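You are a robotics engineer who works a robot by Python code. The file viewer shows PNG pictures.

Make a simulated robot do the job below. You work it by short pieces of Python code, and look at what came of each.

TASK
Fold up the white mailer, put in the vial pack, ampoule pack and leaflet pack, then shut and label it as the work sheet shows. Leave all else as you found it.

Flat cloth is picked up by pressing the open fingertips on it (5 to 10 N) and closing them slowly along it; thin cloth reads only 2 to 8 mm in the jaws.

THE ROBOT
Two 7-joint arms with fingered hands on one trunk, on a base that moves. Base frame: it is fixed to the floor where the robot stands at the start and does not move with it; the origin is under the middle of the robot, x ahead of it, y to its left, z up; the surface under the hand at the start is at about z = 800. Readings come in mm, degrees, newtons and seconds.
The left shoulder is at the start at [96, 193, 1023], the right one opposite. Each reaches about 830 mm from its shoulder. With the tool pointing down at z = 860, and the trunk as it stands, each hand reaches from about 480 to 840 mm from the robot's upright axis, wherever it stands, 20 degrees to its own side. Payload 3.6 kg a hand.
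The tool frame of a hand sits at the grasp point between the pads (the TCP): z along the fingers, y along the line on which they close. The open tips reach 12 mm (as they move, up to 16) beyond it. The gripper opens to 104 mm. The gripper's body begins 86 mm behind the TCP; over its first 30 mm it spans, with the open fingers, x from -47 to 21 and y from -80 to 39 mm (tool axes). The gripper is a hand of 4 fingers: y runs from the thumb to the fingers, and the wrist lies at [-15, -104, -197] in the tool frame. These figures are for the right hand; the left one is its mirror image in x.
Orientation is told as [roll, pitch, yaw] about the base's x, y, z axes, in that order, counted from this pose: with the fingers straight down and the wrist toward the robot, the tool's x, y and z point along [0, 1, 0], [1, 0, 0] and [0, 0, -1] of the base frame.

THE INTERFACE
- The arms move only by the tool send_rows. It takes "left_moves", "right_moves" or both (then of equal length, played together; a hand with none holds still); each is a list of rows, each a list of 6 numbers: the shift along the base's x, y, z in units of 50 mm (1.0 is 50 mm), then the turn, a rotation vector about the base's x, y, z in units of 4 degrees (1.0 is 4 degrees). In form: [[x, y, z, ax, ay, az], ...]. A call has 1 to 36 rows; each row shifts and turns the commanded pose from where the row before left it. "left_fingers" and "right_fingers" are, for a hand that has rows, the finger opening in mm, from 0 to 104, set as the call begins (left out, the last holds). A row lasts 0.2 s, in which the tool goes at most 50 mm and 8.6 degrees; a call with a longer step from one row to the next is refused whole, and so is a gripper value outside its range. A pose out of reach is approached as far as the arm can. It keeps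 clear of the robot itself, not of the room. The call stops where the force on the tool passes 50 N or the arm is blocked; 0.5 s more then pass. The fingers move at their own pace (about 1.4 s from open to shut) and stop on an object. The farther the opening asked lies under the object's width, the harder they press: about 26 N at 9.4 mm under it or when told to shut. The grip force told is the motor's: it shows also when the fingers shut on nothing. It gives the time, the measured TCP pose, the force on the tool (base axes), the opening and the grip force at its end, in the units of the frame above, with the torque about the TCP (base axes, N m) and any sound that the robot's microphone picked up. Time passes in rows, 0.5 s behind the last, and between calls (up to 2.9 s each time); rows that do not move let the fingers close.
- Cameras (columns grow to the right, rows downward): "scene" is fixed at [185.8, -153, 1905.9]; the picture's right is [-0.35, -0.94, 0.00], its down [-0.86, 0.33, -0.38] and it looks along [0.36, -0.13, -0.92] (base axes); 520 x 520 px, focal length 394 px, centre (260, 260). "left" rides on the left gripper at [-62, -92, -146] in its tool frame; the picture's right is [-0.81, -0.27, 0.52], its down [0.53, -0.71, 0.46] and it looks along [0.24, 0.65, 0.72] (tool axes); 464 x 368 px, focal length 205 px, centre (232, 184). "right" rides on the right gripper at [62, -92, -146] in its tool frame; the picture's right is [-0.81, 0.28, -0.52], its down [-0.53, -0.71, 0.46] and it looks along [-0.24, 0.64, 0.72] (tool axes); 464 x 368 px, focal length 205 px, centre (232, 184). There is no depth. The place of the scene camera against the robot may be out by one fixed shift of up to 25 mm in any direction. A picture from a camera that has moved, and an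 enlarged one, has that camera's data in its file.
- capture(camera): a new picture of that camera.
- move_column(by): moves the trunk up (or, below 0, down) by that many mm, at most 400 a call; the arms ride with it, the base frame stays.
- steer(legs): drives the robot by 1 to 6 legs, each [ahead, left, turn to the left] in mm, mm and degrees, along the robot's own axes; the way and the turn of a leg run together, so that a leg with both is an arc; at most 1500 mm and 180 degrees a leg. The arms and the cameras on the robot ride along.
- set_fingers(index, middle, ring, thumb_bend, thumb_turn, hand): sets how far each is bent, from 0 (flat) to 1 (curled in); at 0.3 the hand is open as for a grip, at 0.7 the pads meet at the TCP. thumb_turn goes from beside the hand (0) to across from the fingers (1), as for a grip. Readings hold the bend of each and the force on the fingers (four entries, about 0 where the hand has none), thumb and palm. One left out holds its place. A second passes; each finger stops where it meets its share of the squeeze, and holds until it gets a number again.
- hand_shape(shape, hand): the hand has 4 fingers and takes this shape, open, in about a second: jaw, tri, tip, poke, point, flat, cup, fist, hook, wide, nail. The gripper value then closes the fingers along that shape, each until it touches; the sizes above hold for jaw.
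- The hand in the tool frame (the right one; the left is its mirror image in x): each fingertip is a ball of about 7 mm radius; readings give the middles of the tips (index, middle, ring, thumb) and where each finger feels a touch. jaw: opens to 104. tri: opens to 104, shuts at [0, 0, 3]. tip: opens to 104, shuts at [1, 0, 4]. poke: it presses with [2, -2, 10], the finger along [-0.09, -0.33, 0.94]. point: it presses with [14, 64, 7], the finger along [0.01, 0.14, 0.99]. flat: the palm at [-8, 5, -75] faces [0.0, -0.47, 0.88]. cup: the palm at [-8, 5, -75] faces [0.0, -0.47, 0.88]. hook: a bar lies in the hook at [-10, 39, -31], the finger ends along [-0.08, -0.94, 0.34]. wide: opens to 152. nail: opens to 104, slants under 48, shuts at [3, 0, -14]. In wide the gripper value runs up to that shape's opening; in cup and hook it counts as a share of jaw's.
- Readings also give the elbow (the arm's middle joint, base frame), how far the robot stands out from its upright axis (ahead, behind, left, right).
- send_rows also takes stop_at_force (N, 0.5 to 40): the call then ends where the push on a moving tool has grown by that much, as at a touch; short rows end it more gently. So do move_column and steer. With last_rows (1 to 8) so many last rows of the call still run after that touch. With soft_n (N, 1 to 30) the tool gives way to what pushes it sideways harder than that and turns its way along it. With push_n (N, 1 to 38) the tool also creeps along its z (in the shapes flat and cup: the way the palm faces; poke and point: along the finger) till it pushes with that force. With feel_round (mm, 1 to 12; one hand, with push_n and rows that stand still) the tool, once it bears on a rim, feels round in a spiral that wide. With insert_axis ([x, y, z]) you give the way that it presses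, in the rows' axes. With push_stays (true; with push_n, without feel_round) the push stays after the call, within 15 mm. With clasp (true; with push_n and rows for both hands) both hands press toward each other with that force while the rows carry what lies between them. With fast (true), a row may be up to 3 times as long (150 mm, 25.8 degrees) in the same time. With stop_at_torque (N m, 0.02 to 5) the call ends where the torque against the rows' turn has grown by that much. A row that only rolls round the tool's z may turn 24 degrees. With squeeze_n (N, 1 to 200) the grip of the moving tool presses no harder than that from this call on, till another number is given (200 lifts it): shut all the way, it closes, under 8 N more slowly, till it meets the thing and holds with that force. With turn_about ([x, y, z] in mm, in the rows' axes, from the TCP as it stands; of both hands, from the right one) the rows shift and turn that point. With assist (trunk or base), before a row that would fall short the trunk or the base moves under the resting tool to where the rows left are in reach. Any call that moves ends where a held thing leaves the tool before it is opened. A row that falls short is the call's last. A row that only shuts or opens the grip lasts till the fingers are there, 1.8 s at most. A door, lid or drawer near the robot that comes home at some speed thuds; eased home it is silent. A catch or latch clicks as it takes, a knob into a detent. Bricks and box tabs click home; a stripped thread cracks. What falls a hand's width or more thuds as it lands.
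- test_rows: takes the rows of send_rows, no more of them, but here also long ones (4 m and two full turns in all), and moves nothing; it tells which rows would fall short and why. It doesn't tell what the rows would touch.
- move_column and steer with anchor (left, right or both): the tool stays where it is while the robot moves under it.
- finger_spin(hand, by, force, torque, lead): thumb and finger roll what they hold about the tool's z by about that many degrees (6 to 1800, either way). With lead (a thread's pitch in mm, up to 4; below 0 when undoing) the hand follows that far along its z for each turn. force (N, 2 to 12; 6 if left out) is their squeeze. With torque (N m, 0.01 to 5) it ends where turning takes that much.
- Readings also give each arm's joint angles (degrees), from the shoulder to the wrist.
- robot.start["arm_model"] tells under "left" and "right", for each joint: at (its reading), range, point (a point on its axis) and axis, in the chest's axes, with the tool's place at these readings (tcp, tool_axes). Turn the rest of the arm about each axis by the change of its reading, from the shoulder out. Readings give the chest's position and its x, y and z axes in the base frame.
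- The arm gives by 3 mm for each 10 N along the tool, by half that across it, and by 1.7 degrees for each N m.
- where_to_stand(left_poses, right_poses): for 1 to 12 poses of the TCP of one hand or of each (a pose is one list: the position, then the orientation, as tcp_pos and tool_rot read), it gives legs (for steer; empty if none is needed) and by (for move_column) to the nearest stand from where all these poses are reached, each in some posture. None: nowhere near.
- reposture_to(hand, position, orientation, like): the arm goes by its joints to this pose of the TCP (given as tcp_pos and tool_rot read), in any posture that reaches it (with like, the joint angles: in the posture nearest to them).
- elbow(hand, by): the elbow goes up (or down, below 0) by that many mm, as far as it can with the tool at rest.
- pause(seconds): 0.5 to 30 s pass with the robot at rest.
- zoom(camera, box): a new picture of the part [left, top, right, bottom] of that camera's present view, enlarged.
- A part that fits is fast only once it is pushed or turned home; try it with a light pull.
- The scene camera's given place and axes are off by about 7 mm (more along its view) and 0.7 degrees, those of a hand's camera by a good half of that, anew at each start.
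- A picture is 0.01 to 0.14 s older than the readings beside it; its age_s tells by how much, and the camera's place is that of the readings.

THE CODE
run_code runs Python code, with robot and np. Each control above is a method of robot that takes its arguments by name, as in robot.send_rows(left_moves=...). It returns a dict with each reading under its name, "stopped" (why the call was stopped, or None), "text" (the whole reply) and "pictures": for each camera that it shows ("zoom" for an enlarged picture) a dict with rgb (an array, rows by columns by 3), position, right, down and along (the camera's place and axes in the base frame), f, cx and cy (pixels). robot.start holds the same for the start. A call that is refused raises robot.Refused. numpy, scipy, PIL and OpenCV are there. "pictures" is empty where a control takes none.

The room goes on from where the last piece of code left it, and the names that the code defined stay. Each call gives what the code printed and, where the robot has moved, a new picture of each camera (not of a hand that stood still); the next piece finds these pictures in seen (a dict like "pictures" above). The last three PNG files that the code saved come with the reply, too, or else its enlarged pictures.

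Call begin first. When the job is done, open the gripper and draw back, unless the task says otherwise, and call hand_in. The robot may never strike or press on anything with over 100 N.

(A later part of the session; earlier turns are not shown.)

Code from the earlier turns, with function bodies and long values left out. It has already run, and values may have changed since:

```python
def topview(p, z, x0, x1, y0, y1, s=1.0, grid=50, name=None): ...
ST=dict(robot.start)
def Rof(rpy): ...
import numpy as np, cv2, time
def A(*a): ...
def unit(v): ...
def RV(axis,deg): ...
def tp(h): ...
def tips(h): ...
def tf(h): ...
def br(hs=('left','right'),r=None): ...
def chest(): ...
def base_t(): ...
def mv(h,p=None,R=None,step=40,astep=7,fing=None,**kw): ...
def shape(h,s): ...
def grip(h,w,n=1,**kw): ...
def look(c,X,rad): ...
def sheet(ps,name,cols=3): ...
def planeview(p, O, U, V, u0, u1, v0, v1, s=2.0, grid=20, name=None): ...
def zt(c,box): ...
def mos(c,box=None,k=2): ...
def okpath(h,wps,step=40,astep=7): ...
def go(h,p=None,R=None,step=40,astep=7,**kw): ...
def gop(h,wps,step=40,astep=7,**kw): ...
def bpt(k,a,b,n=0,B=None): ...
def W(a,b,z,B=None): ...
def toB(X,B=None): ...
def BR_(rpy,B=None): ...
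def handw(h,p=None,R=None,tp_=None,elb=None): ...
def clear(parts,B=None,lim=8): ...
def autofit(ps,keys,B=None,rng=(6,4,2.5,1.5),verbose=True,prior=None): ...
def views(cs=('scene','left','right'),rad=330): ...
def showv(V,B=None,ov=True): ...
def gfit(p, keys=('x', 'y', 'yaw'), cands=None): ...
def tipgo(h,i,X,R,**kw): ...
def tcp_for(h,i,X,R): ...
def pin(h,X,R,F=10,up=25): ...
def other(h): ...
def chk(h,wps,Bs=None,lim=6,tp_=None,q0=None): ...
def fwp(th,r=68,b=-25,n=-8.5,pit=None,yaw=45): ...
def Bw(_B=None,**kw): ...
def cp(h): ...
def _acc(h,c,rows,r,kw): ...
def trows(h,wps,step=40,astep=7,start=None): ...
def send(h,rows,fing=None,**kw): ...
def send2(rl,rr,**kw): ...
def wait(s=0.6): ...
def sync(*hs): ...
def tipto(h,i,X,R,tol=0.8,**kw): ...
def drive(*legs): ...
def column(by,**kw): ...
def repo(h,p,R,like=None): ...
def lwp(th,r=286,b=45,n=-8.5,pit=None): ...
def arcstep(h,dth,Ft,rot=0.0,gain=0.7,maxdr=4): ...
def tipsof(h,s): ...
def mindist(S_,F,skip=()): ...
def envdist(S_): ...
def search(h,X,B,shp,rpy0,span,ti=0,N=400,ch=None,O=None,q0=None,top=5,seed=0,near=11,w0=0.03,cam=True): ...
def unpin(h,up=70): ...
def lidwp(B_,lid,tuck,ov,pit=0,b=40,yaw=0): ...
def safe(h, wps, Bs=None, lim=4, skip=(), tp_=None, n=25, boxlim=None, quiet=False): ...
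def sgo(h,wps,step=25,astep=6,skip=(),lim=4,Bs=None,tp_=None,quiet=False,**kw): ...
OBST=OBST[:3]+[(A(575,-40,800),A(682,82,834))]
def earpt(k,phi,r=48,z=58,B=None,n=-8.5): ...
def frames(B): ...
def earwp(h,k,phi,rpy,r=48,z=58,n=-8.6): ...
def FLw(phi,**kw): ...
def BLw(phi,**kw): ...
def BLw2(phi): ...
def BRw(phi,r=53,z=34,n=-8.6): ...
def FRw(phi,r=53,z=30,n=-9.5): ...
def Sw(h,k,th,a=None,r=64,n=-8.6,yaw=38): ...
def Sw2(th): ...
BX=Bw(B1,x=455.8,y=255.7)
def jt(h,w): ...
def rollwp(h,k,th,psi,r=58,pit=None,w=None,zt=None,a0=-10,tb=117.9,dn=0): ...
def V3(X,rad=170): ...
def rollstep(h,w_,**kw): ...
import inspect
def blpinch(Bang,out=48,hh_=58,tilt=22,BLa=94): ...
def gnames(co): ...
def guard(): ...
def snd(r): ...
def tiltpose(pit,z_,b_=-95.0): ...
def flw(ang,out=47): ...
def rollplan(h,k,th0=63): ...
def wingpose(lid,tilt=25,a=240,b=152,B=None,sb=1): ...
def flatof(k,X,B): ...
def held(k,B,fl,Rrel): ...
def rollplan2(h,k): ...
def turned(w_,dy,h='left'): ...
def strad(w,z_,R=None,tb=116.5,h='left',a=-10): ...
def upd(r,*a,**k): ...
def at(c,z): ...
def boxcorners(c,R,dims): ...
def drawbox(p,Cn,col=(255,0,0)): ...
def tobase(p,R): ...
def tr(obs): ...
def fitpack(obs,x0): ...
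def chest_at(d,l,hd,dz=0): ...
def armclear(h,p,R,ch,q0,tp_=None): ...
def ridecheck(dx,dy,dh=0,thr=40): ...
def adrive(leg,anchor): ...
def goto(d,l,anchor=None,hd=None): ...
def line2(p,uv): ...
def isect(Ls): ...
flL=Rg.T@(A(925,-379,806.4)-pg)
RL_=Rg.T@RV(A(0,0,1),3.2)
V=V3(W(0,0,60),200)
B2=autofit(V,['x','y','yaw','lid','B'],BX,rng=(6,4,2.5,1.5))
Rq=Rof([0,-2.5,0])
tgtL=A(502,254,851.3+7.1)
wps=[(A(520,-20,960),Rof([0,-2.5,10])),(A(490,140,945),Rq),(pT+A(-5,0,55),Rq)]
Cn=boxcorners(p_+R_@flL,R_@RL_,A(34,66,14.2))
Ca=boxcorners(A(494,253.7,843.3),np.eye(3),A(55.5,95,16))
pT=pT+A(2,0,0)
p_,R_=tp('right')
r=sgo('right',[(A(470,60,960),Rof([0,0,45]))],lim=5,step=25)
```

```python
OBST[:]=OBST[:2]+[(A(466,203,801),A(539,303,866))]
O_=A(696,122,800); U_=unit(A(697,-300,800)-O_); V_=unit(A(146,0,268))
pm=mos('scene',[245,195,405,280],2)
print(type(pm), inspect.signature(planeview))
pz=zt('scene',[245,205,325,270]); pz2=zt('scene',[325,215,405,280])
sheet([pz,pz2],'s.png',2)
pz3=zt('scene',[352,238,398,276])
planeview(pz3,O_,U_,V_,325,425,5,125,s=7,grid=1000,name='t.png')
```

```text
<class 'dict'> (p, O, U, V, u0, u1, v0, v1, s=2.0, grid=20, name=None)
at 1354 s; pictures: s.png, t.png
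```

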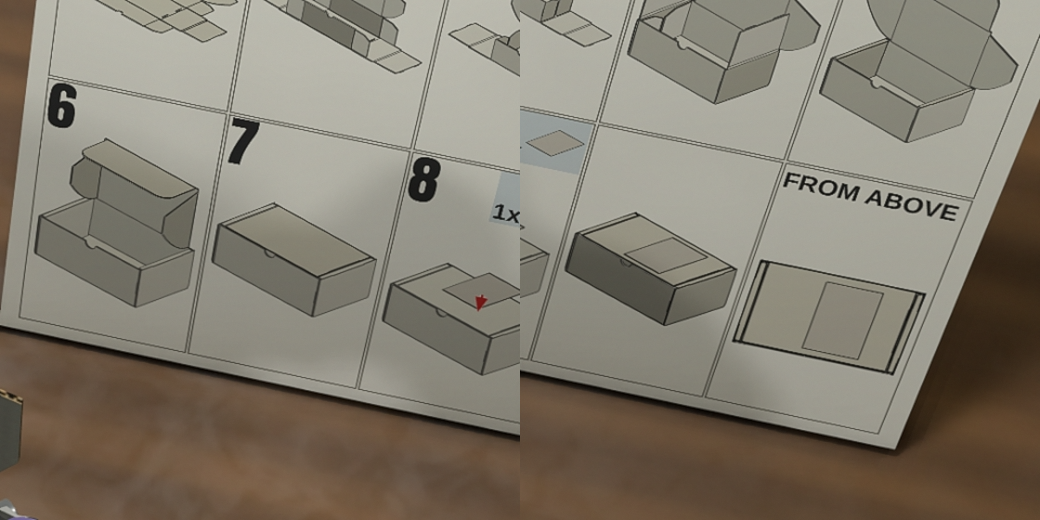

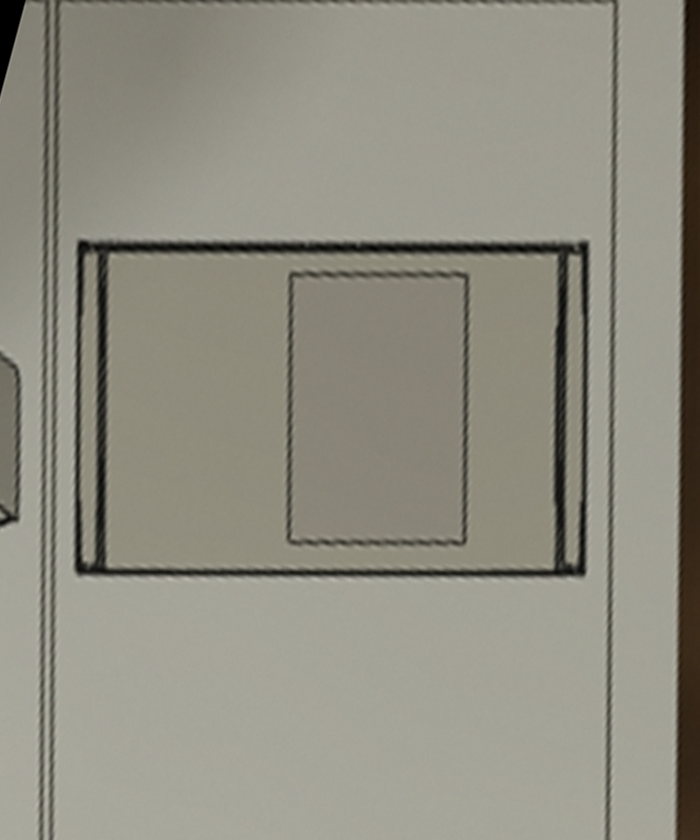

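```python
c0,Rc0=chest(); b0,hd0=base_t()
def wingwp(h,w,lid=-10,r=72,out=58,n=-8.6,pit=-45,yaw=80):
    sb=1 if h=='left' else -1; k='WL' if sb>0 else 'WR'; B=Bw(lid=lid,**{k:w})
    X=bpt(k,158+r,sb*(97.5+out),n,B); R=BR_([0,pit,-sb*yaw]); t=np.array(tipsof(h,'point'))[0]
    return (X-R@t,R),B
for st_ in (-20,30):
  chF=chest_at(st_,135,0)
  for h_ in('right','left'):
    q=np.array([110,40,-60,70,100,-70,-30.]) if h_=='right' else np.array([95,45,-35,70,105,-80,-50.])
    for w_,yw,pit in ((-8,88,-30),(20,80,-32),(50,70,-38),(90,65,-45),(128,60,-50)):
        (p_,R_),B_=wingwp(h_,w_,yaw=yw,pit=pit); tp__=tipsof(h_,'point')
        q,e,el,dist,cl=armclear(h_,p_,R_,chF,q,tp__)
        print(st_,h_,w_,round(e),round(dist),q.round().astype(int),el.round(),min(cl.values()),clear(handw(h_,p_,R_,tp__,el),B_,8))
```

```text
-20 right -8 0 549 [105  32 -48  60 121 -79 -67] [ 335. -201.  981.] 69 {'index-WR': -8.3}
-20 right 20 0 488 [ 96  43 -45  83 119 -65 -55] [ 292. -251.  957.] 67 {'index-WR': -1.8}
-20 right 50 0 417 [ 85  51 -43 104 114 -45 -43] [ 245. -287.  940.] 61 {'index-WR': 0.2}
-20 right 90 0 374 [ 80  52 -46 115 103 -28 -34] [ 231. -290.  927.] 54 {'index-WR': 0.2}
-20 right 128 0 362 [ 82  49 -54 117  75 -16  -9] [ 244. -274.  917.] 41 {'index-WR': 0.2}
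-20 left -8 54 601 [ 127   29  -34    2   94 -115 -106] [ 346.  469. 1094.] 23 {'index-WL': -8.3}
-20 left 20 11 601 [ 122   34  -30    2   98 -114  -99] [ 334.  494. 1069.] 11 {'index-WL': -1.8}
-20 left 50 56 601 [ 118   36  -32    2  110 -115  -96] [ 329.  502. 1050.] -4 {'index-WL': 0.2}
-20 left 90 93 601 [ 114   35  -79    2  164 -115  -96] [ 336.  484. 1011.] 12 {'index-WL': 0.2}
-20 left 128 415 601 [ 139  -23 -147    2  156 -115  -56] [ 347.  193. 1103.] 113 {'index-WL': 0.2}
30 right -8 0 500 [ 98  41 -47  79 122 -73 -60] [ 352. -242.  964.] 61 {'index-WR': -8.3}
30 right 20 0 439 [ 91  50 -44  98 120 -60 -50] [ 309. -283.  954.] 69 {'index-WR': -1.8}
30 right 50 0 368 [ 81  59 -42 116 113 -39 -39] [ 261. -313.  950.] 54 {'index-WR': 0.2}
30 right 90 0 325 [ 78  60 -49 126  97 -21 -24] [ 253. -316.  945.] 51 {'index-WR': 0.2}
30 right 128 0 314 [ 73  51 -48 128  57 -19   7] [ 265. -286.  904.] 33 {'index-WR': 0.2}
30 left -8 0 593 [ 109   43  -35   32  115 -112  -88] [ 354.  530. 1013.] 22 {'index-WL': -8.3}
30 left 20 0 545 [ 88  55 -24  62 125 -98 -73] [283. 580. 968.] 17 {'index-WL': -1.8}
30 left 50 0 482 [ 60  66  -8  85 136 -77 -69] [199. 613. 953.] 20 {'index-WL': 0.2}
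30 left 90 0 429 [ 38  66   7 100 141 -62 -70] [153. 616. 937.] 31 {'index-WL': 0.2}
30 left 128 0 394 [ 33  60   9 110 136 -50 -67] [142. 602. 905.] 45 {'index-WL': 0.2}
at 1354 s; pictures: none, as the robot has not moved
```

```python
r=sgo('left',[(A(500,450,960),Rof([0,-5,-55])),(W(-18,106,120),BR_([0,0,-90]))],lim=5); grip('left',40,1); br('left')
r=sgo('right',[(A(520,-10,985),Rof([0,-20,60]))],lim=5); shape('right','point')
r=goto(-5,130,'both'); br('left'); br('right')
V=V3(W(0,0,100),220)
B2=autofit(V,['x','y','yaw','lid','B','WL','WR','tuck'],BX,rng=(6,4,2.5,1.5)); BX.update(B2); showv(V,BX)
```

```text
left near: {} q_end [111  48 -55  78 109 -94 -59]
t=1358.6 stopped=None
  !left joints allow a turn about the tool's z of: [100.0, -240.0]
  !stops so far: 1, the hardest at 51 N
 l p=[476.2 363.8 919.5] rpy=[  0.   -0.1 -89.9] F=[-0.2  0.5  0.2] w=37.9 g=0.1 elb=[ 229.  544. 1008.] ff=[0.0, 0.0, 0.0, 0.1, 0.0, 0.0] q=[109  48 -51  78 107 -96 -58]
right near: {} q_end [104  50 -44  93  99 -67 -24]
base (array([ -3.3, 132.2]), 0.3999999999999986) None
t=1364.6 stopped=None
  !stops so far: 1, the hardest at 51 N
 l p=[476.6 363.8 919.5] rpy=[ -0.1  -0.2 -90.4] F=[ 0.7  0.4 -0.3] w=40.6 g=0.0 elb=[ 248.  583. 1011.] ff=[0.1, 0.0, 0.0, 0.0, 0.0, 0.0] q=[103  60 -49  98 113 -91 -52]
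t=1364.6 stopped=None
  !stops so far: 1, the hardest at 51 N
 r p=[524.  -10.2 985.3] rpy=[ -0.1 -20.   59.9] F=[ 0.3 -0.3  0.1] w=0.2 g=0.1 elb=[ 253. -321. 1002.] ff=[0.0, 0.0, 0.1, 0.1, 0.0, 0.0] q=[ 98  60 -41 111 100 -63 -15]
fit {'x': 493.8, 'y': 256.8, 'yaw': -0.0, 'lid': -15.3, 'B': 91.0, 'WL': -2.1, 'WR': 0.1, 'tuck': 2.5} n 926 med 0.4
at 1365 s; pictures: scene, right, left, v0.png, v1.png, v2.png
```

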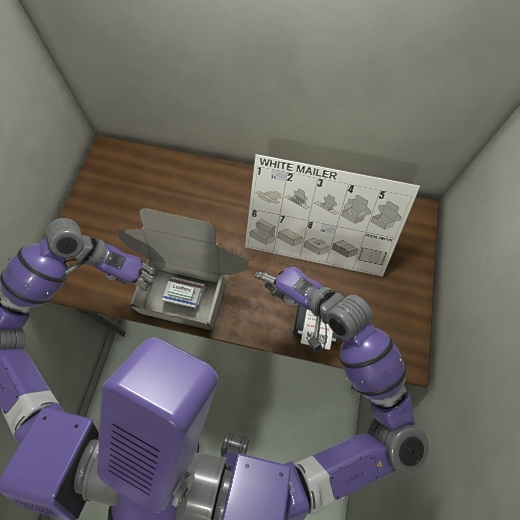

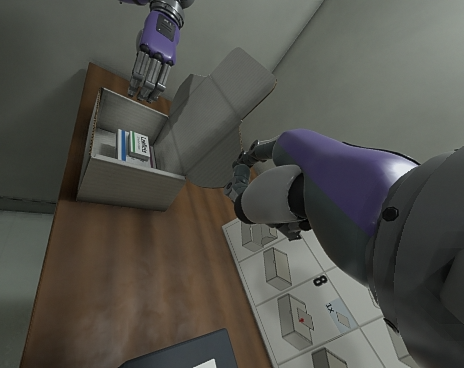

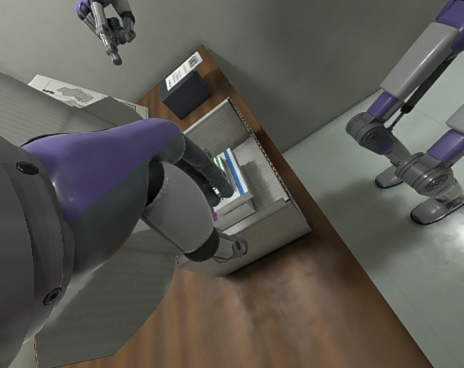

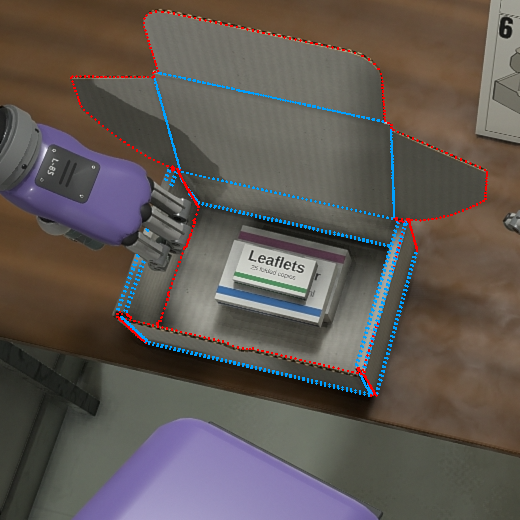

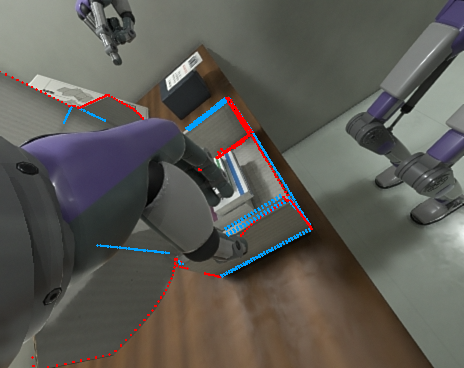

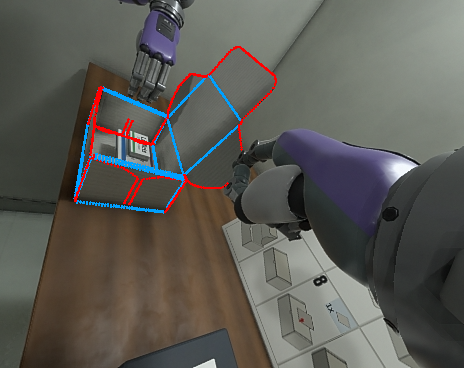

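```python
Rl=BR_([0,0,-90])
r=go('left',W(-18,105.8,58),Rl,step=12,stop_at_force=4); print(r['stopped'])
r=grip('left',0,2,squeeze_n=10); br('left')
V=V3(W(0,0,100),220)
B2=autofit(V,['x','y','yaw','lid'],BX,rng=(8,6,4,2.5,1.5)); BX.update(B2)
def wingplan(h,yaws,pits,wmax=128):
    ws=[-28,-10,10,30,50,70,90,105,118,wmax]; lids=[-15,-15,-10,-6,-6,-8,-10,-12,-13,-14]
    return [wingwp(h,w_,lid=l_,out=np.interp(w_,[0,90,128],[62,60,55]),yaw=np.interp(w_,[0,60,128],yaws),pit=np.interp(w_,[0,60,128],pits)) for w_,l_ in zip(ws,lids)]
WRp=wingplan('right',(90,75,65),(-35,-40,-50))
p0,Rq=WRp[0][0]; pre=[(p0+A(-70,-75,10),Rq),(p0+A(0,-65,0),Rq),(p0,Rq)]
print(safe('right',pre,lim=4)); chk('right',[w[0] for w in WRp],[w[1] for w in WRp],lim=10)
```

```text
None
t=1369.8 stopped=None
  !left joints allow a turn about the tool's z of: [130.0, -200.0]
  !stops so far: 1, the hardest at 51 N
 l p=[475.1 362.4 861.4] rpy=[ -0.2  -0.2 -89.8] F=[ 0.3 -1.9  0.8] w=4.9 g=9.9 elb=[236. 589. 990.] ff=[6.2, 1.7, 1.9, 0.0, 8.9, 0.0] q=[ 95  62 -50 100 110 -84 -56]
fit {'x': 493.3, 'y': 260.9, 'yaw': -0.3, 'lid': -15.4} n 952 med 0.39
right near: {} q_end [101  26 -39  54 117 -83 -71]
True
0 err0 [102  27 -42  54 120 -82 -72] elb [ 360. -182.  965.] {'index-WR': -8.0} (230, 'index', 'ring')
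1 err0 [ 99  30 -41  61 120 -81 -69] elb [ 347. -201.  955.] {'index-WR': -9.2} (232, 'index', 'ring')
2 err0 [ 92  36 -38  76 120 -75 -62] elb [ 321. -230.  938.] {'index-WR': -2.0} (227, 'index', 'ring')
3 err0 [ 85  42 -35  91 118 -65 -55] elb [ 288. -257.  921.] {'index-WR': -0.1} (217, 'index', 'ring')
4 err0 [ 79  46 -33 103 114 -55 -48] elb [ 264. -274.  911.] {'index-WR': 0.1} (202, 'index', 'middle')
5 err0 [ 75  48 -34 110 109 -46 -42] elb [ 251. -279.  905.] {'index-WR': 0.4} (184, 'index', 'middle')
6 err0 [ 73  47 -35 115 103 -39 -37] elb [ 247. -276.  896.] {'index-WR': 0.6} (164, 'index', 'middle')
7 err0 [ 73  45 -37 116  97 -34 -33] elb [ 250. -268.  889.] {'index-WR': 0.7} (150, 'index', 'middle')
8 err0 [ 72  43 -39 116  92 -31 -29] elb [ 252. -261.  883.] {'index-WR': 0.8} (140, 'index', 'middle')
9 err0 [ 72  42 -40 116  88 -28 -27] elb [ 255. -253.  877.] {'index-WR': 0.9} (133, 'index', 'ring')
at 1370 s; pictures: scene, left, 2264_zoom.png
```

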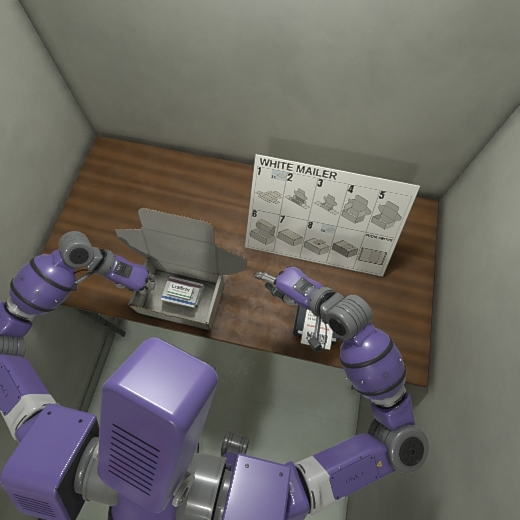

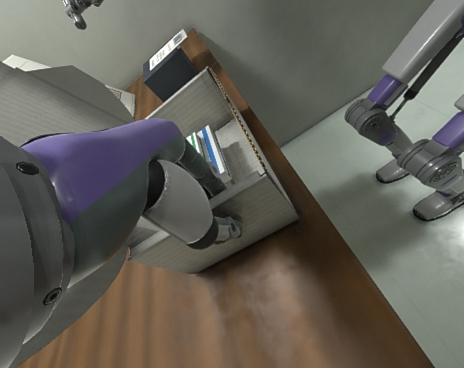

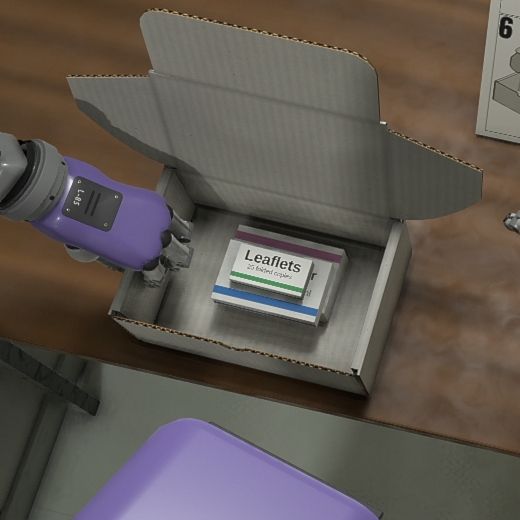

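```python
r=sgo('right',pre,lim=4,step=20)
r=sgo('right',[w[0] for w in WRp[1:7]],Bs=[w[1] for w in WRp[1:7]],skip=('index-box',),lim=8,step=6,astep=3,stop_at_force=6); br('right'); print(r['stopped'])
V=V3(W(40,-80,150),170)
B2=autofit(V,['lid','WR','tuck'],WRp[6][1],rng=(14,10,8,6,4,2.5,1.5)); showv(V,B2)
```

```text
right near: {} q_end [101  26 -39  54 117 -83 -71]
right near: {'index-box': (-9, 0)} q_end [ 72  46 -34 115 102 -40 -36]
t=1379.5 stopped=None
  !right joints allow a turn about the tool's z of: [10.0, -170.0]
  !stops so far: 1, the hardest at 51 N
 r p=[508.7 108.6 928.7] rpy=[  0.1 -44.3  70.8] F=[ 1.9 -1.   0.5] w=0.2 g=0.0 elb=[ 251. -285.  907.] ff=[0.0, 0.0, 0.1, 0.0, 2.0, 0.1] q=[ 76  49 -39 115 105 -37 -37]
None
fit {'lid': -13.0, 'WR': 79.9, 'tuck': 23.1} n 228 med 0.6
at 1380 s; pictures: scene, right, v0.png, v1.png, v2.png
```

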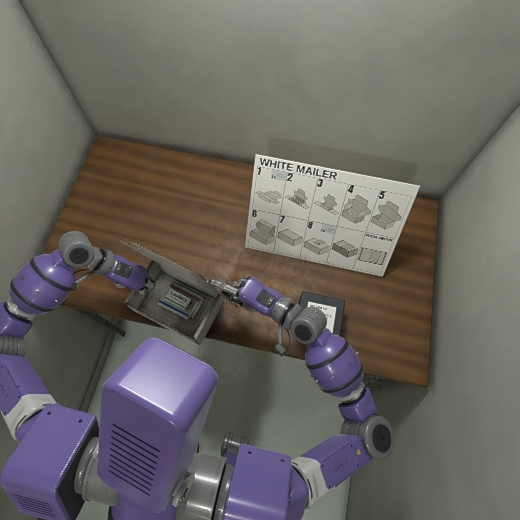

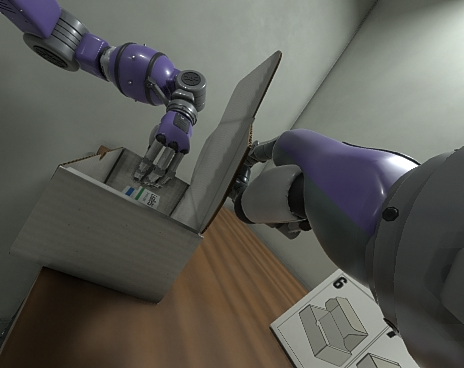

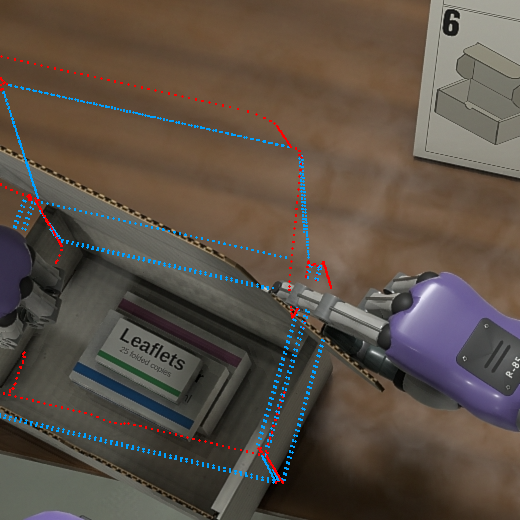

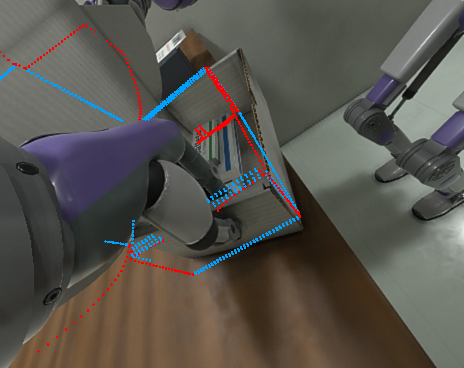

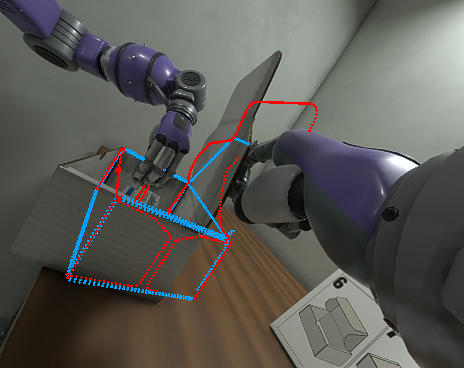

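```python
V=V3(W(0,0,100),240)
best=None
for yw in (-12,-16,-20):
    piv=W(-18,105.8,0); Rz=RV(A(0,0,1),yw-BX['yaw']); c_=piv+Rz@(W(0,0,0)-piv)
    Bi=Bw(x=c_[0],y=c_[1],yaw=yw,lid=8,WR=20)
    B2=autofit(V,['x','y','yaw','lid','WR'],Bi,rng=(14,10,8,6,4,2.5,1.5))
    if yw==-16: best=B2
B2=autofit(V,['x','y','z','yaw','roll','pitch','lid','WR','WL','B','tuck'],best,rng=(6,4,2.5,1.5)); showv(V,B2); br('left')
```

```text
fit {'x': 467.3, 'y': 260.2, 'yaw': -13.2, 'lid': 6.2, 'WR': 12.7} n 875 med 0.48
fit {'x': 467.0, 'y': 260.4, 'yaw': -13.3, 'lid': 6.1, 'WR': 35.2} n 761 med 0.48
fit {'x': 466.6, 'y': 260.7, 'yaw': -13.8, 'lid': 10.9, 'WR': 36.7} n 610 med 0.45
fit {'x': 468.8, 'y': 261.0, 'z': 802.9, 'yaw': -13.2, 'roll': 0.8, 'pitch': -1.1, 'lid': 7.9, 'WR': 36.3, 'WL': -0.4, 'B': 89.4, 'tuck': 1.3} n 784 med 0.4
t=1379.5 stopped=None
  !right joints allow a turn about the tool's z of: [10.0, -170.0]
  !stops so far: 1, the hardest at 51 N
 l p=[475.1 362.8 861.4] rpy=[ -0.1  -0.2 -90.1] F=[-0.5  1.2 -0.8] w=5.2 g=10.2 elb=[238. 589. 991.] ff=[2.7, 3.1, 4.5, 0.0, 11.1, 0.0] q=[ 95  62 -50 100 110 -85 -56]
at 1380 s; pictures: v0.png, v1.png, v2.png
```

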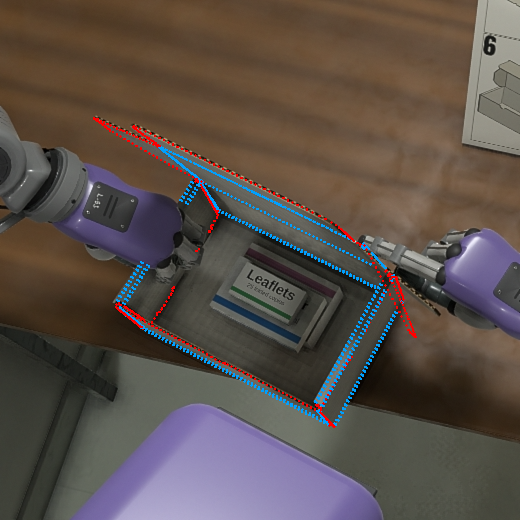

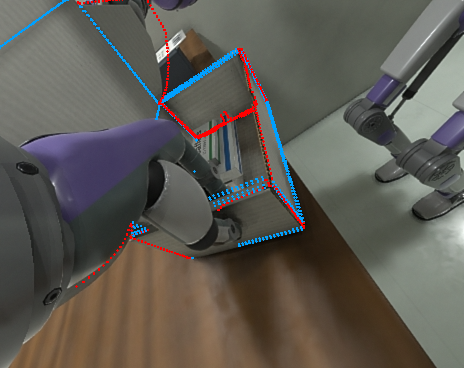

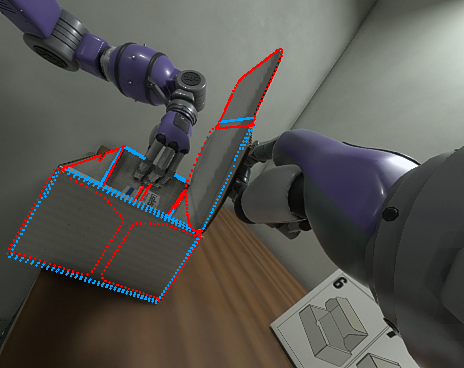

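```python
BX.update(x=467.3,y=260.2,yaw=-13.2,lid=6,WR=12.7)
p_,R_=cp('right')
r=gop('right',[(p_+A(35,-10,5),R_),(p_+A(65,-40,12),R_),(p_+A(70,-125,25),R_),(A(545,-30,975),R_)],step=10); br('right')
r=grip('left',0,2,squeeze_n=24); br('left'); sync('left')
V=V3(W(0,0,100),240)
B2=autofit(V,['x','y','yaw','lid','WR'],Bw(lid=-8,WR=3,yaw=-8,x=478),rng=(18,14,10,8,6,4,2.5,1.5)); showv(V,B2)
```

```text
t=1384.6 stopped=None
  !right joints allow a turn about the tool's z of: [40.0, -140.0]
  !stops so far: 1, the hardest at 51 N
 r p=[544.4 -28.3 974.1] rpy=[  0.  -44.3  70.3] F=[-0.8  0.4  0.2] w=0.2 g=0.0 elb=[ 229. -311.  933.] ff=[0.0, 0.0, 0.1, 0.0, 0.0, 0.0] q=[ 75  55 -23  98 126 -58 -54]
t=1385.5 stopped=None
  !left joints allow a turn about the tool's z of: [130.0, -200.0]
  !stops so far: 1, the hardest at 51 N
 l p=[475.3 362.4 861. ] rpy=[ -0.   -0.2 -89.8] F=[-0.  -0.5 -0.5] w=3.5 g=24.1 elb=[236. 588. 991.] ff=[16.1, 7.1, 2.6, 0.0, 25.4, 0.0] q=[ 94  62 -50 100 109 -84 -56]
fit {'x': 483.8, 'y': 259.0, 'yaw': -4.5, 'lid': -3.3, 'WR': 1.3} n 840 med 0.43
at 1386 s; pictures: scene, right, v0.png, v1.png, v2.png
```

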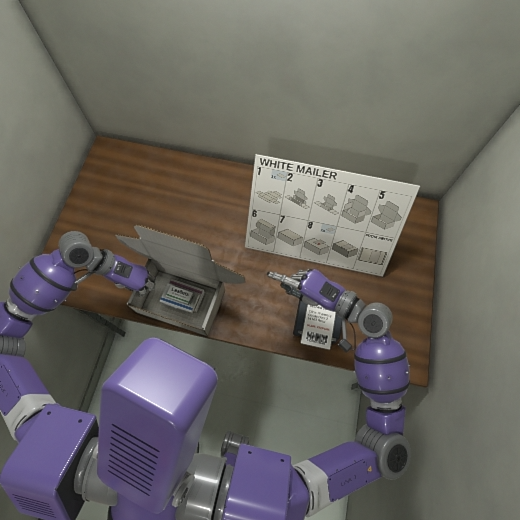

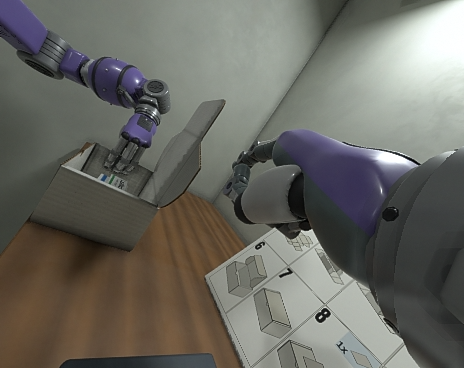

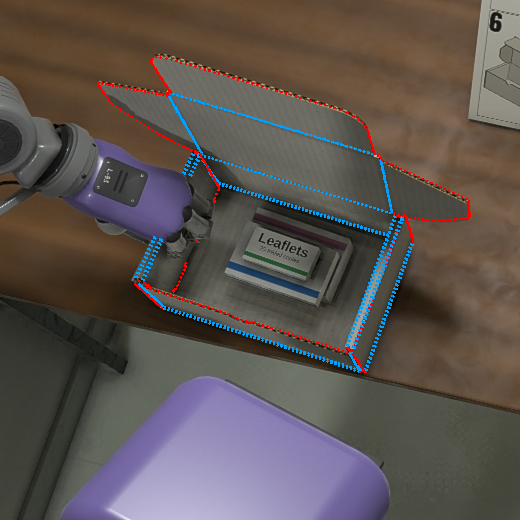

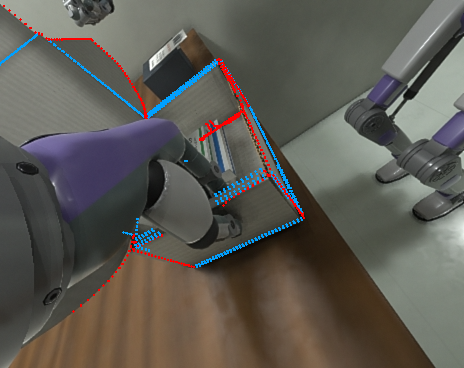

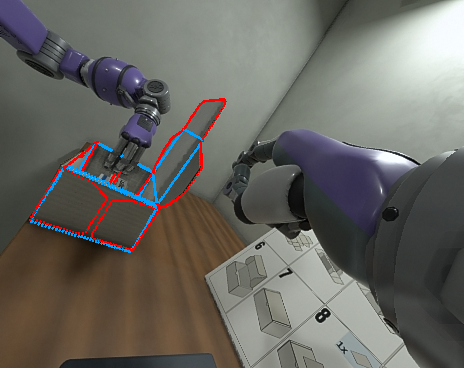

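```python
BX.update({k:B2[k] for k in ['x','y','yaw','lid','WR']})
p_,R_=tp('left'); flb=flatof('base',p_,BX); Rb=frames(BX)['base'][0].T@R_
Bt=Bw(x=500,y=250,yaw=0.8); tgt=held('base',Bt,flb,Rb)
r=go('left',*tgt,step=5,astep=1.2,stop_at_force=8); print(r['stopped'],tf('left'))
grip('left',36,2,squeeze_n=200); sync('left'); p_,R_=tp('left'); go('left',p_+A(0,0,65),R_,step=15)
V=V3(W(0,0,100),240)
B2=autofit(V,['x','y','yaw'],Bt,rng=(14,10,8,6,4,2.5,1.5)); B2=autofit(V,['x','y','yaw','lid','WR','WL','B','F','tuck'],B2,rng=(6,4,2.5,1.5)); BX.update(B2)
r=sgo('left',[(W(-45,110,135),BR_([0,-5,-70]))],lim=4)
column(90); sync('left','right'); br('left'); br('right'); print(chest())
def tuckpinch(h,b,s,B=None,pit=None,yaw=0):
    B=BX if B is None else B; X=bpt('tuck',293+s,b,0,B); ang=B['B']-90+B['lid']+B['tuck']
    return X,BR_([0,-ang if pit is None else pit,yaw])
for pit in (0,-10):
    w_=tuckpinch('left',-50,16,pit=pit); chk('left',[(w_[0]+A(0,0,85),w_[1]),w_],tp_=jt('left',40))
```

```text
None [-0.8 -0.9 -0.1]
fit {'x': 508.0, 'y': 251.4, 'yaw': 3.3} n 903 med 0.45
fit {'x': 507.4, 'y': 251.3, 'yaw': 3.4, 'lid': -3.5, 'WR': 1.6, 'WL': -1.0, 'B': 90.9, 'F': 90.3, 'tuck': 1.9} n 921 med 0.32
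left near: {} q_end [ 96  72 -43 114 110 -73 -28]
t=1394.9 stopped=None
  !stops so far: 1, the hardest at 51 N
 l p=[ 455.1  358.8 1025.3] rpy=[ -0.2  -4.9 -66.7] F=[0.1 0.7 0.5] w=35.7 g=0.1 elb=[ 206.  592. 1059.] ff=[0.0, 0.0, 0.0, 0.0, 0.1, 0.0] q=[ 79  61 -23 111 102 -86 -26]
t=1394.9 stopped=None
  !stops so far: 1, the hardest at 51 N
 r p=[ 544.9  -28.8 1064.1] rpy=[  0.  -44.3  70.4] F=[-0.2  0.5 -0.2] w=0.2 g=0.1 elb=[ 249. -253.  968.] ff=[0.0, 0.0, 0.0, 0.1, 0.0, 0.1] q=[ 68  39  -5  95 108 -74 -45]
(array([  52.1,  131.8, 1152.3]), array([[ 0.9, -0. ,  0.5],
       [ 0. ,  1. ,  0. ],
       [-0.5,  0. ,  0.9]]))
0 err0 [ 120   23  -56   91   54 -107   55] elb [ 365.  424. 1160.] {} (171, 'thumb', 'index')
1 err0 [ 112   27  -62   98   51 -100   60] elb [ 356.  446. 1117.] {} (132, 'cam', 'index')
0 err0 [ 116   25  -54  101   45 -106   58] elb [ 361.  436. 1140.] {} (170, 'thumb', 'index')
1 err0 [108  29 -61 107  40 -99  63] elb [ 349.  457. 1097.] {} (133, 'cam', 'index')
at 1395 s; pictures: scene, right, left, 2297_zoom.png
```

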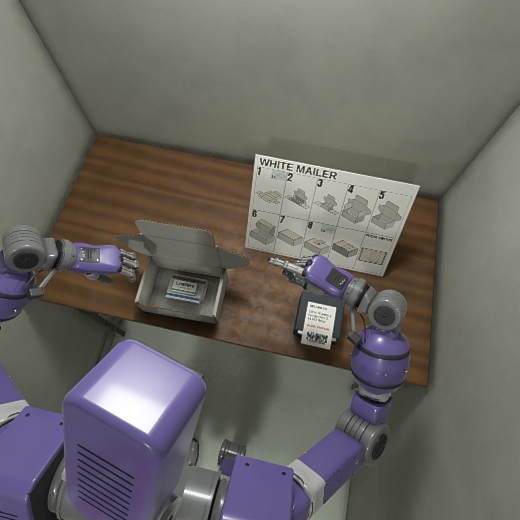

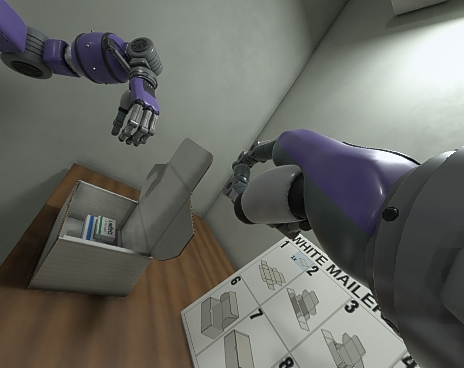

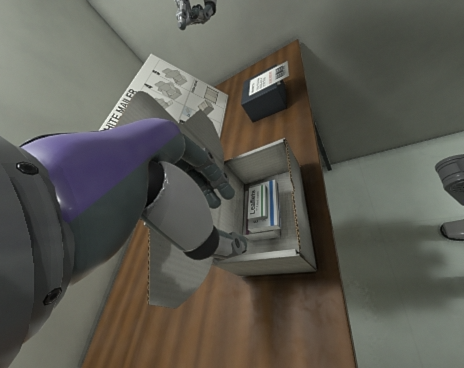

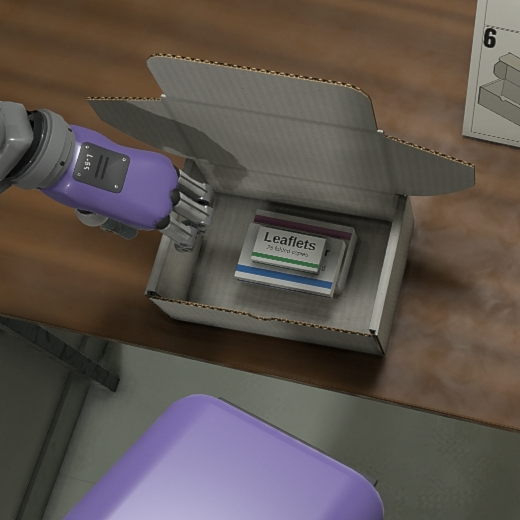

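```python
grip('left',44,1)
w_=tuckpinch('left',-48,19,pit=0)
r=sgo('left',[(W(-30,60,300),BR_([0,-8,-35])),(W(10,-20,335),BR_([0,-5,-10])),(w_[0]+A(0,0,88),w_[1])],lim=6,step=25)
r=go('left',*w_,step=10,stop_at_force=3); print(r['stopped'],toB(tips('left')),ST['left_finger forces'])
r=grip('left',0,2,squeeze_n=20); br('left'); sync('left')
p_,R_=tp('left'); r=go('left',p_+BR_([0,0,0])[:,1]*10,R_,step=3); print(tf('left'))
V=V3(W(0,0,130),240)
B2=autofit(V,['x','y','yaw','lid','WR','WL','B','tuck'],Bw(lid=-7),rng=(8,6,4,2.5,1.5)); showv(V,B2)
```

```text
left near: {} q_end [ 128   26  -66   90   63 -101   59]
None [[104.  -54.1 237.6]
 [104.6 -36.6 237.7]
 [104.7 -21.4 242.3]
 [ 45.7 -47.4 238.7]] [0.0, 0.0, 0.0, 0.0, 0.0, 0.0]
t=1405.3 stopped=None
  !left joints allow a turn about the tool's z of: [130.0, -110.0]
  !stops so far: 1, the hardest at 51 N
 l p=[ 585.2  208.3 1043.3] rpy=[ 0.1 -0.1  3.2] F=[-0.4  0.7 -0.5] w=0.2 g=20.1 elb=[ 356.  453. 1128.] ff=[9.5, 6.6, 3.2, 0.1, 19.2, 0.0] q=[116  29 -65  99  54 -98  62]
[ 0.8 -0.1  0.4]
fit {'x': 505.3, 'y': 243.9, 'yaw': 5.3, 'lid': -13.2, 'WR': -6.3, 'WL': -2.1, 'B': 93.0, 'tuck': 8.9} n 516 med 0.42
at 1408 s; pictures: scene, left, v0.png, v1.png, v2.png
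```

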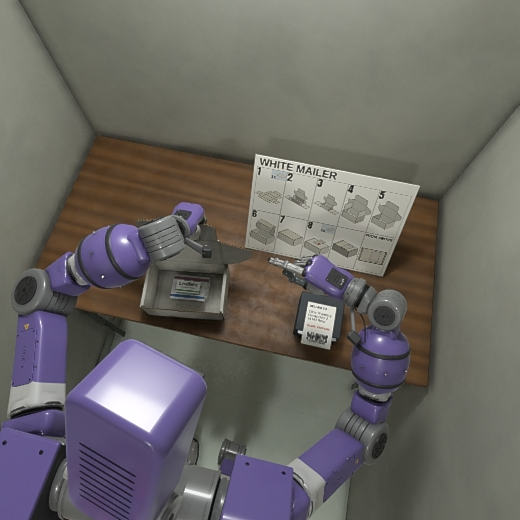

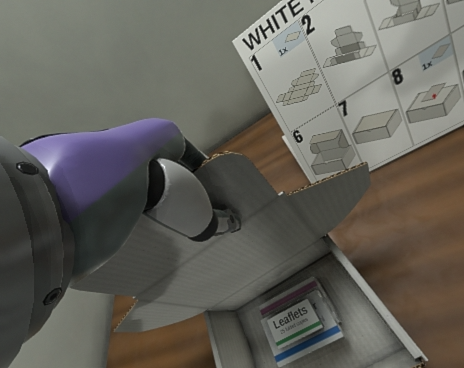

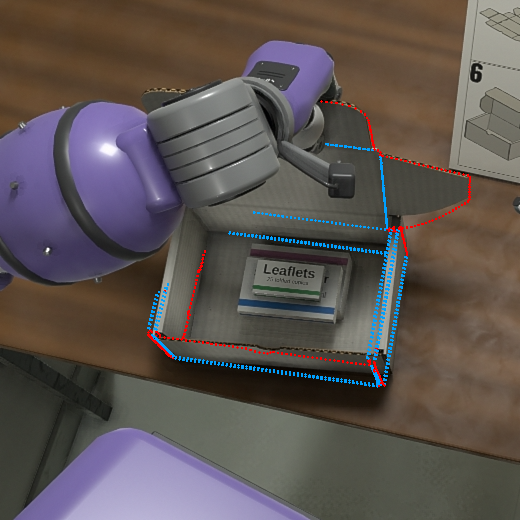

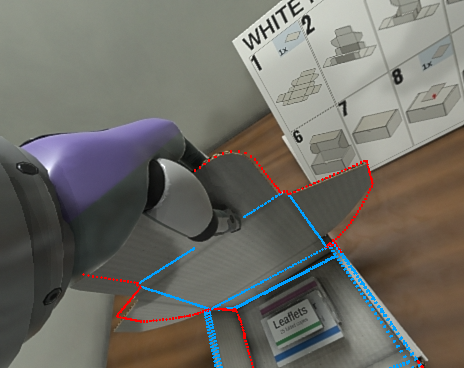

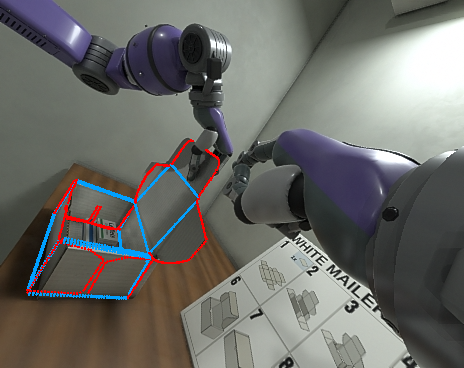

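```python
def refit(V,keys,starts,rng=(14,10,8,6,4,2.5,1.5)):
    import io,contextlib,re
    best=None
    for Bi in starts:
        s=io.StringIO()
        with contextlib.redirect_stdout(s): Bo=autofit(V,keys,Bi,rng=rng)
        n=int(re.search(r' n (\d+)',s.getvalue()).group(1))
        if best is None or n>best[0]: best=(n,Bo,s.getvalue())
    print(best[2].strip()); return best[1]
piv=tp('left')[0]
def pivoted(dy,**kw):
    c_=piv+RV(A(0,0,1),dy)@(W(0,0,0)-piv); return Bw(x=c_[0],y=c_[1],yaw=BX['yaw']+dy,**kw)
B2=refit(V,['x','y','yaw','lid','tuck'],[pivoted(dy,lid=-8,tuck=5) for dy in (2,4,6,8)])
B2=autofit(V,['x','y','yaw','lid','WR','WL','B','tuck'],B2,rng=(4,2.5,1.5)); showv(V,B2)
```

```text
fit {'x': 510.6, 'y': 240.9, 'yaw': 9.0, 'lid': -4.6, 'tuck': 1.4} n 771 med 0.38
fit {'x': 510.9, 'y': 241.1, 'yaw': 8.9, 'lid': -5.4, 'WR': 1.7, 'WL': -0.1, 'B': 91.2, 'tuck': 2.6} n 775 med 0.34
at 1408 s; pictures: v0.png, v1.png, v2.png
```

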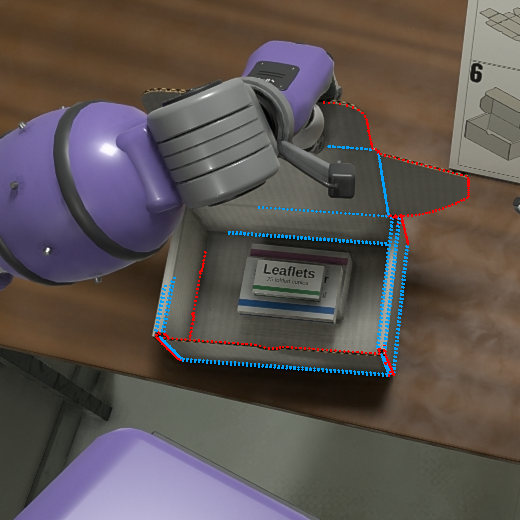

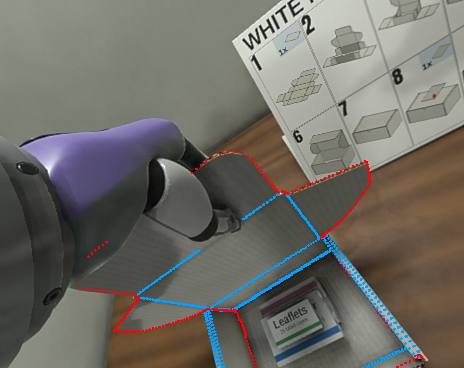

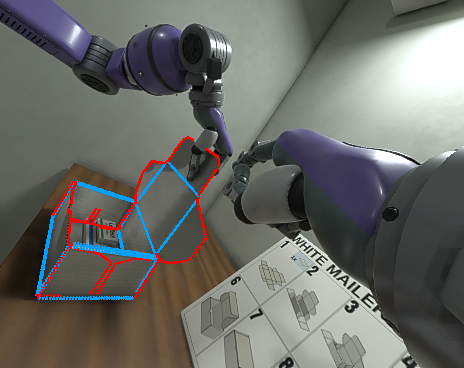

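```python
BX.update(B2)
r=send('left',[[0.]*6]*8,push_n=6,push_stays=True); br('left')
def wingplan(h,yaws,pits,wmax=128,lid=None):
    lid=BX['lid'] if lid is None else lid
    ws=[-25,-8,10,30,50,70,90,105,118,wmax]
    return [wingwp(h,w_,lid=lid,out=np.interp(w_,[0,90,128],[64,62,58]),yaw=np.interp(w_,[0,60,128],yaws),pit=np.interp(w_,[0,60,128],pits)) for w_ in ws]
WRp=wingplan('right',(85,70,60),(-35,-40,-48))
p0,Rq=WRp[0][0]; pre=[(p0+A(-50,-85,30),Rq),(p0+A(5,-65,5),Rq),(p0,Rq)]
print(safe('right',pre,lim=4)); chk('right',[w[0] for w in WRp],[w[1] for w in WRp],lim=10)
```

```text
t=1409.4 stopped=None
  !left joints allow a turn about the tool's z of: [120.0, -100.0]
  !stops so far: 1, the hardest at 51 N
 l p=[ 594.7  206.4 1043.3] rpy=[-0.2 -0.4  3.2] F=[ 0.2 -1.3  6.8] w=0.2 g=20.0 elb=[ 358.  449. 1127.] ff=[10.7, 6.5, 3.7, 0.0, 20.7, 0.0] q=[115  28 -65  97  53 -97  61]
right near: {} q_end [ 127    1  -24    2   91  -97 -124]
True
0 err252 [ 122    1  -31    2   98  -99 -118] elb [ 384.  -50. 1173.] {'index-WR': -8.6} (109, 'index', 'index')
1 err8 [100  14 -28  22 102 -95 -93] elb [ 370. -121. 1058.] {'index-WR': -5.8} (113, 'index', 'index')
2 err0 [ 92  18 -26  38 105 -92 -85] elb [ 351. -146. 1021.] {'index-WR': -1.3} (115, 'index', 'index')
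3 err0 [ 80  25 -23  61 106 -84 -74] elb [ 311. -179.  972.] {'index-WR': -0.2} (114, 'index', 'index')
4 err0 [ 71  28 -20  77 106 -75 -66] elb [ 276. -197.  942.] {'index-WR': 0.1} (111, 'index', 'index')
5 err0 [ 64  29 -19  88 104 -68 -61] elb [ 250. -203.  922.] {'index-WR': 0.3} (104, 'index', 'thumb')
6 err0 [ 59  28 -19  94 101 -62 -58] elb [ 233. -198.  906.] {'index-WR': 0.5} (94, 'index', 'thumb')
7 err0 [ 57  26 -19  97  98 -58 -57] elb [ 225. -190.  897.] {'index-WR': 0.7} (84, 'index', 'thumb')
8 err0 [ 55  25 -20  98  96 -54 -56] elb [ 221. -181.  890.] {'index-WR': 0.8} (76, 'index', 'thumb')
9 err0 [ 55  23 -20  98  94 -52 -56] elb [ 219. -173.  885.] {'index-WR': 0.9} (70, 'index', 'thumb')
at 1409 s; pictures: scene
```

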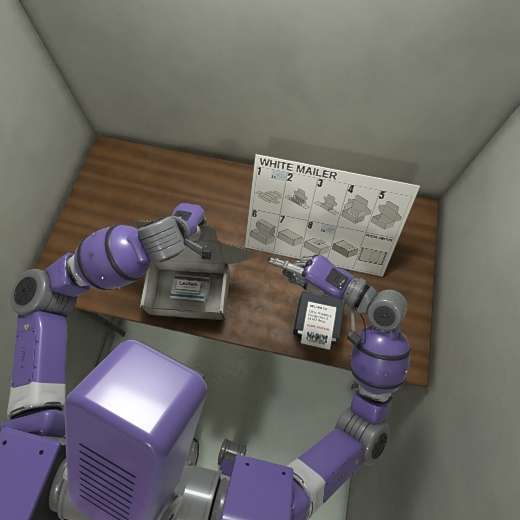

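```python
WRp=wingplan('right',(68,62,55),(-33,-40,-48))
p0,Rq=WRp[0][0]; pre=[(p0+A(-45,-85,25),Rq),(p0+A(0,-60,5),Rq),(p0,Rq)]
print(safe('right',pre,lim=4),okpath('right',pre)); chk('right',[w[0] for w in WRp],[w[1] for w in WRp],lim=10)
```

```text
right near: {} q_end [ 84  21 -24  57  98 -76 -69]
True True
0 err0 [ 84  21 -24  57  97 -77 -69] elb [ 328. -161.  986.] {'index-WR': -8.5} (108, 'index', 'index')
1 err0 [ 81  24 -23  64  98 -77 -66] elb [ 315. -176.  975.] {'index-WR': -8.9} (112, 'index', 'index')
2 err0 [ 76  27 -21  72  99 -75 -63] elb [ 295. -191.  959.] {'index-WR': -5.7} (114, 'index', 'index')
3 err0 [ 69  29 -19  82  99 -70 -59] elb [ 268. -204.  939.] {'index-WR': -0.7} (114, 'index', 'index')
4 err0 [ 63  30 -17  91  99 -66 -56] elb [ 244. -209.  921.] {'index-WR': -0.1} (111, 'index', 'index')
5 err0 [ 57  30 -16  97  96 -61 -53] elb [ 225. -208.  907.] {'index-WR': 0.2} (104, 'index', 'thumb')
6 err0 [ 54  28 -17 102  93 -56 -51] elb [ 211. -201.  894.] {'index-WR': 0.4} (94, 'index', 'thumb')
7 err0 [ 52  26 -17 104  91 -52 -50] elb [ 206. -191.  886.] {'index-WR': 0.6} (85, 'index', 'thumb')
8 err0 [ 51  24 -18 104  88 -50 -49] elb [ 204. -181.  880.] {'index-WR': 0.8} (77, 'index', 'thumb')
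9 err0 [ 51  23 -19 104  87 -48 -50] elb [ 203. -172.  876.] {'index-WR': 0.8} (71, 'index', 'thumb')
at 1409 s; pictures: scene
```

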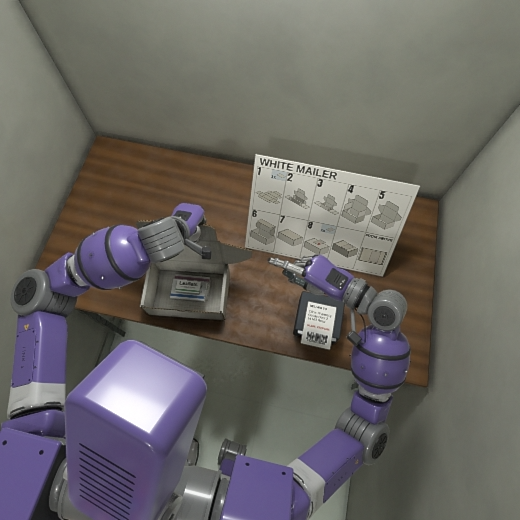

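```python
r=sgo('right',pre,lim=4,step=20)
r=sgo('right',[w[0] for w in WRp[1:5]],Bs=[w[1] for w in WRp[1:5]],skip=('index-box',),lim=8,step=6,astep=3,stop_at_force=6); br('right'); print(r['stopped'],tf('left'))
V=V3(W(30,-40,130),200)
B2=refit(V,['x','y','yaw','lid','WR'],[Bw(WR=w_,yaw=BX['yaw']+dy) for w_ in(25,45) for dy in(0,-4)]); showv(V,B2)
```

```text
right near: {} q_end [ 84  21 -24  57  98 -76 -69]
right near: {'index-box': (-9, 0)} q_end [ 62  28 -15  91  97 -68 -56]
t=1416.7 stopped=None
  !right joints allow a turn about the tool's z of: [130.0, -130.0]
  !stops so far: 1, the hardest at 51 N
 r p=[559.9  51.  926.7] rpy=[  0.  -39.1  71.8] F=[ 1.6 -1.  -1.5] w=96.1 g=0.1 elb=[ 244. -203.  917.] ff=[1.8, 0.0, 0.1, 0.0, 0.0, 0.0] q=[ 62  29 -15  91  97 -67 -56]
None [-0.7 -1.2  5.6]
fit {'x': 512.3, 'y': 241.2, 'yaw': 9.1, 'lid': -4.6, 'WR': 50.6} n 728 med 0.29
at 1417 s; pictures: scene, right, v0.png, v1.png, v2.png
```

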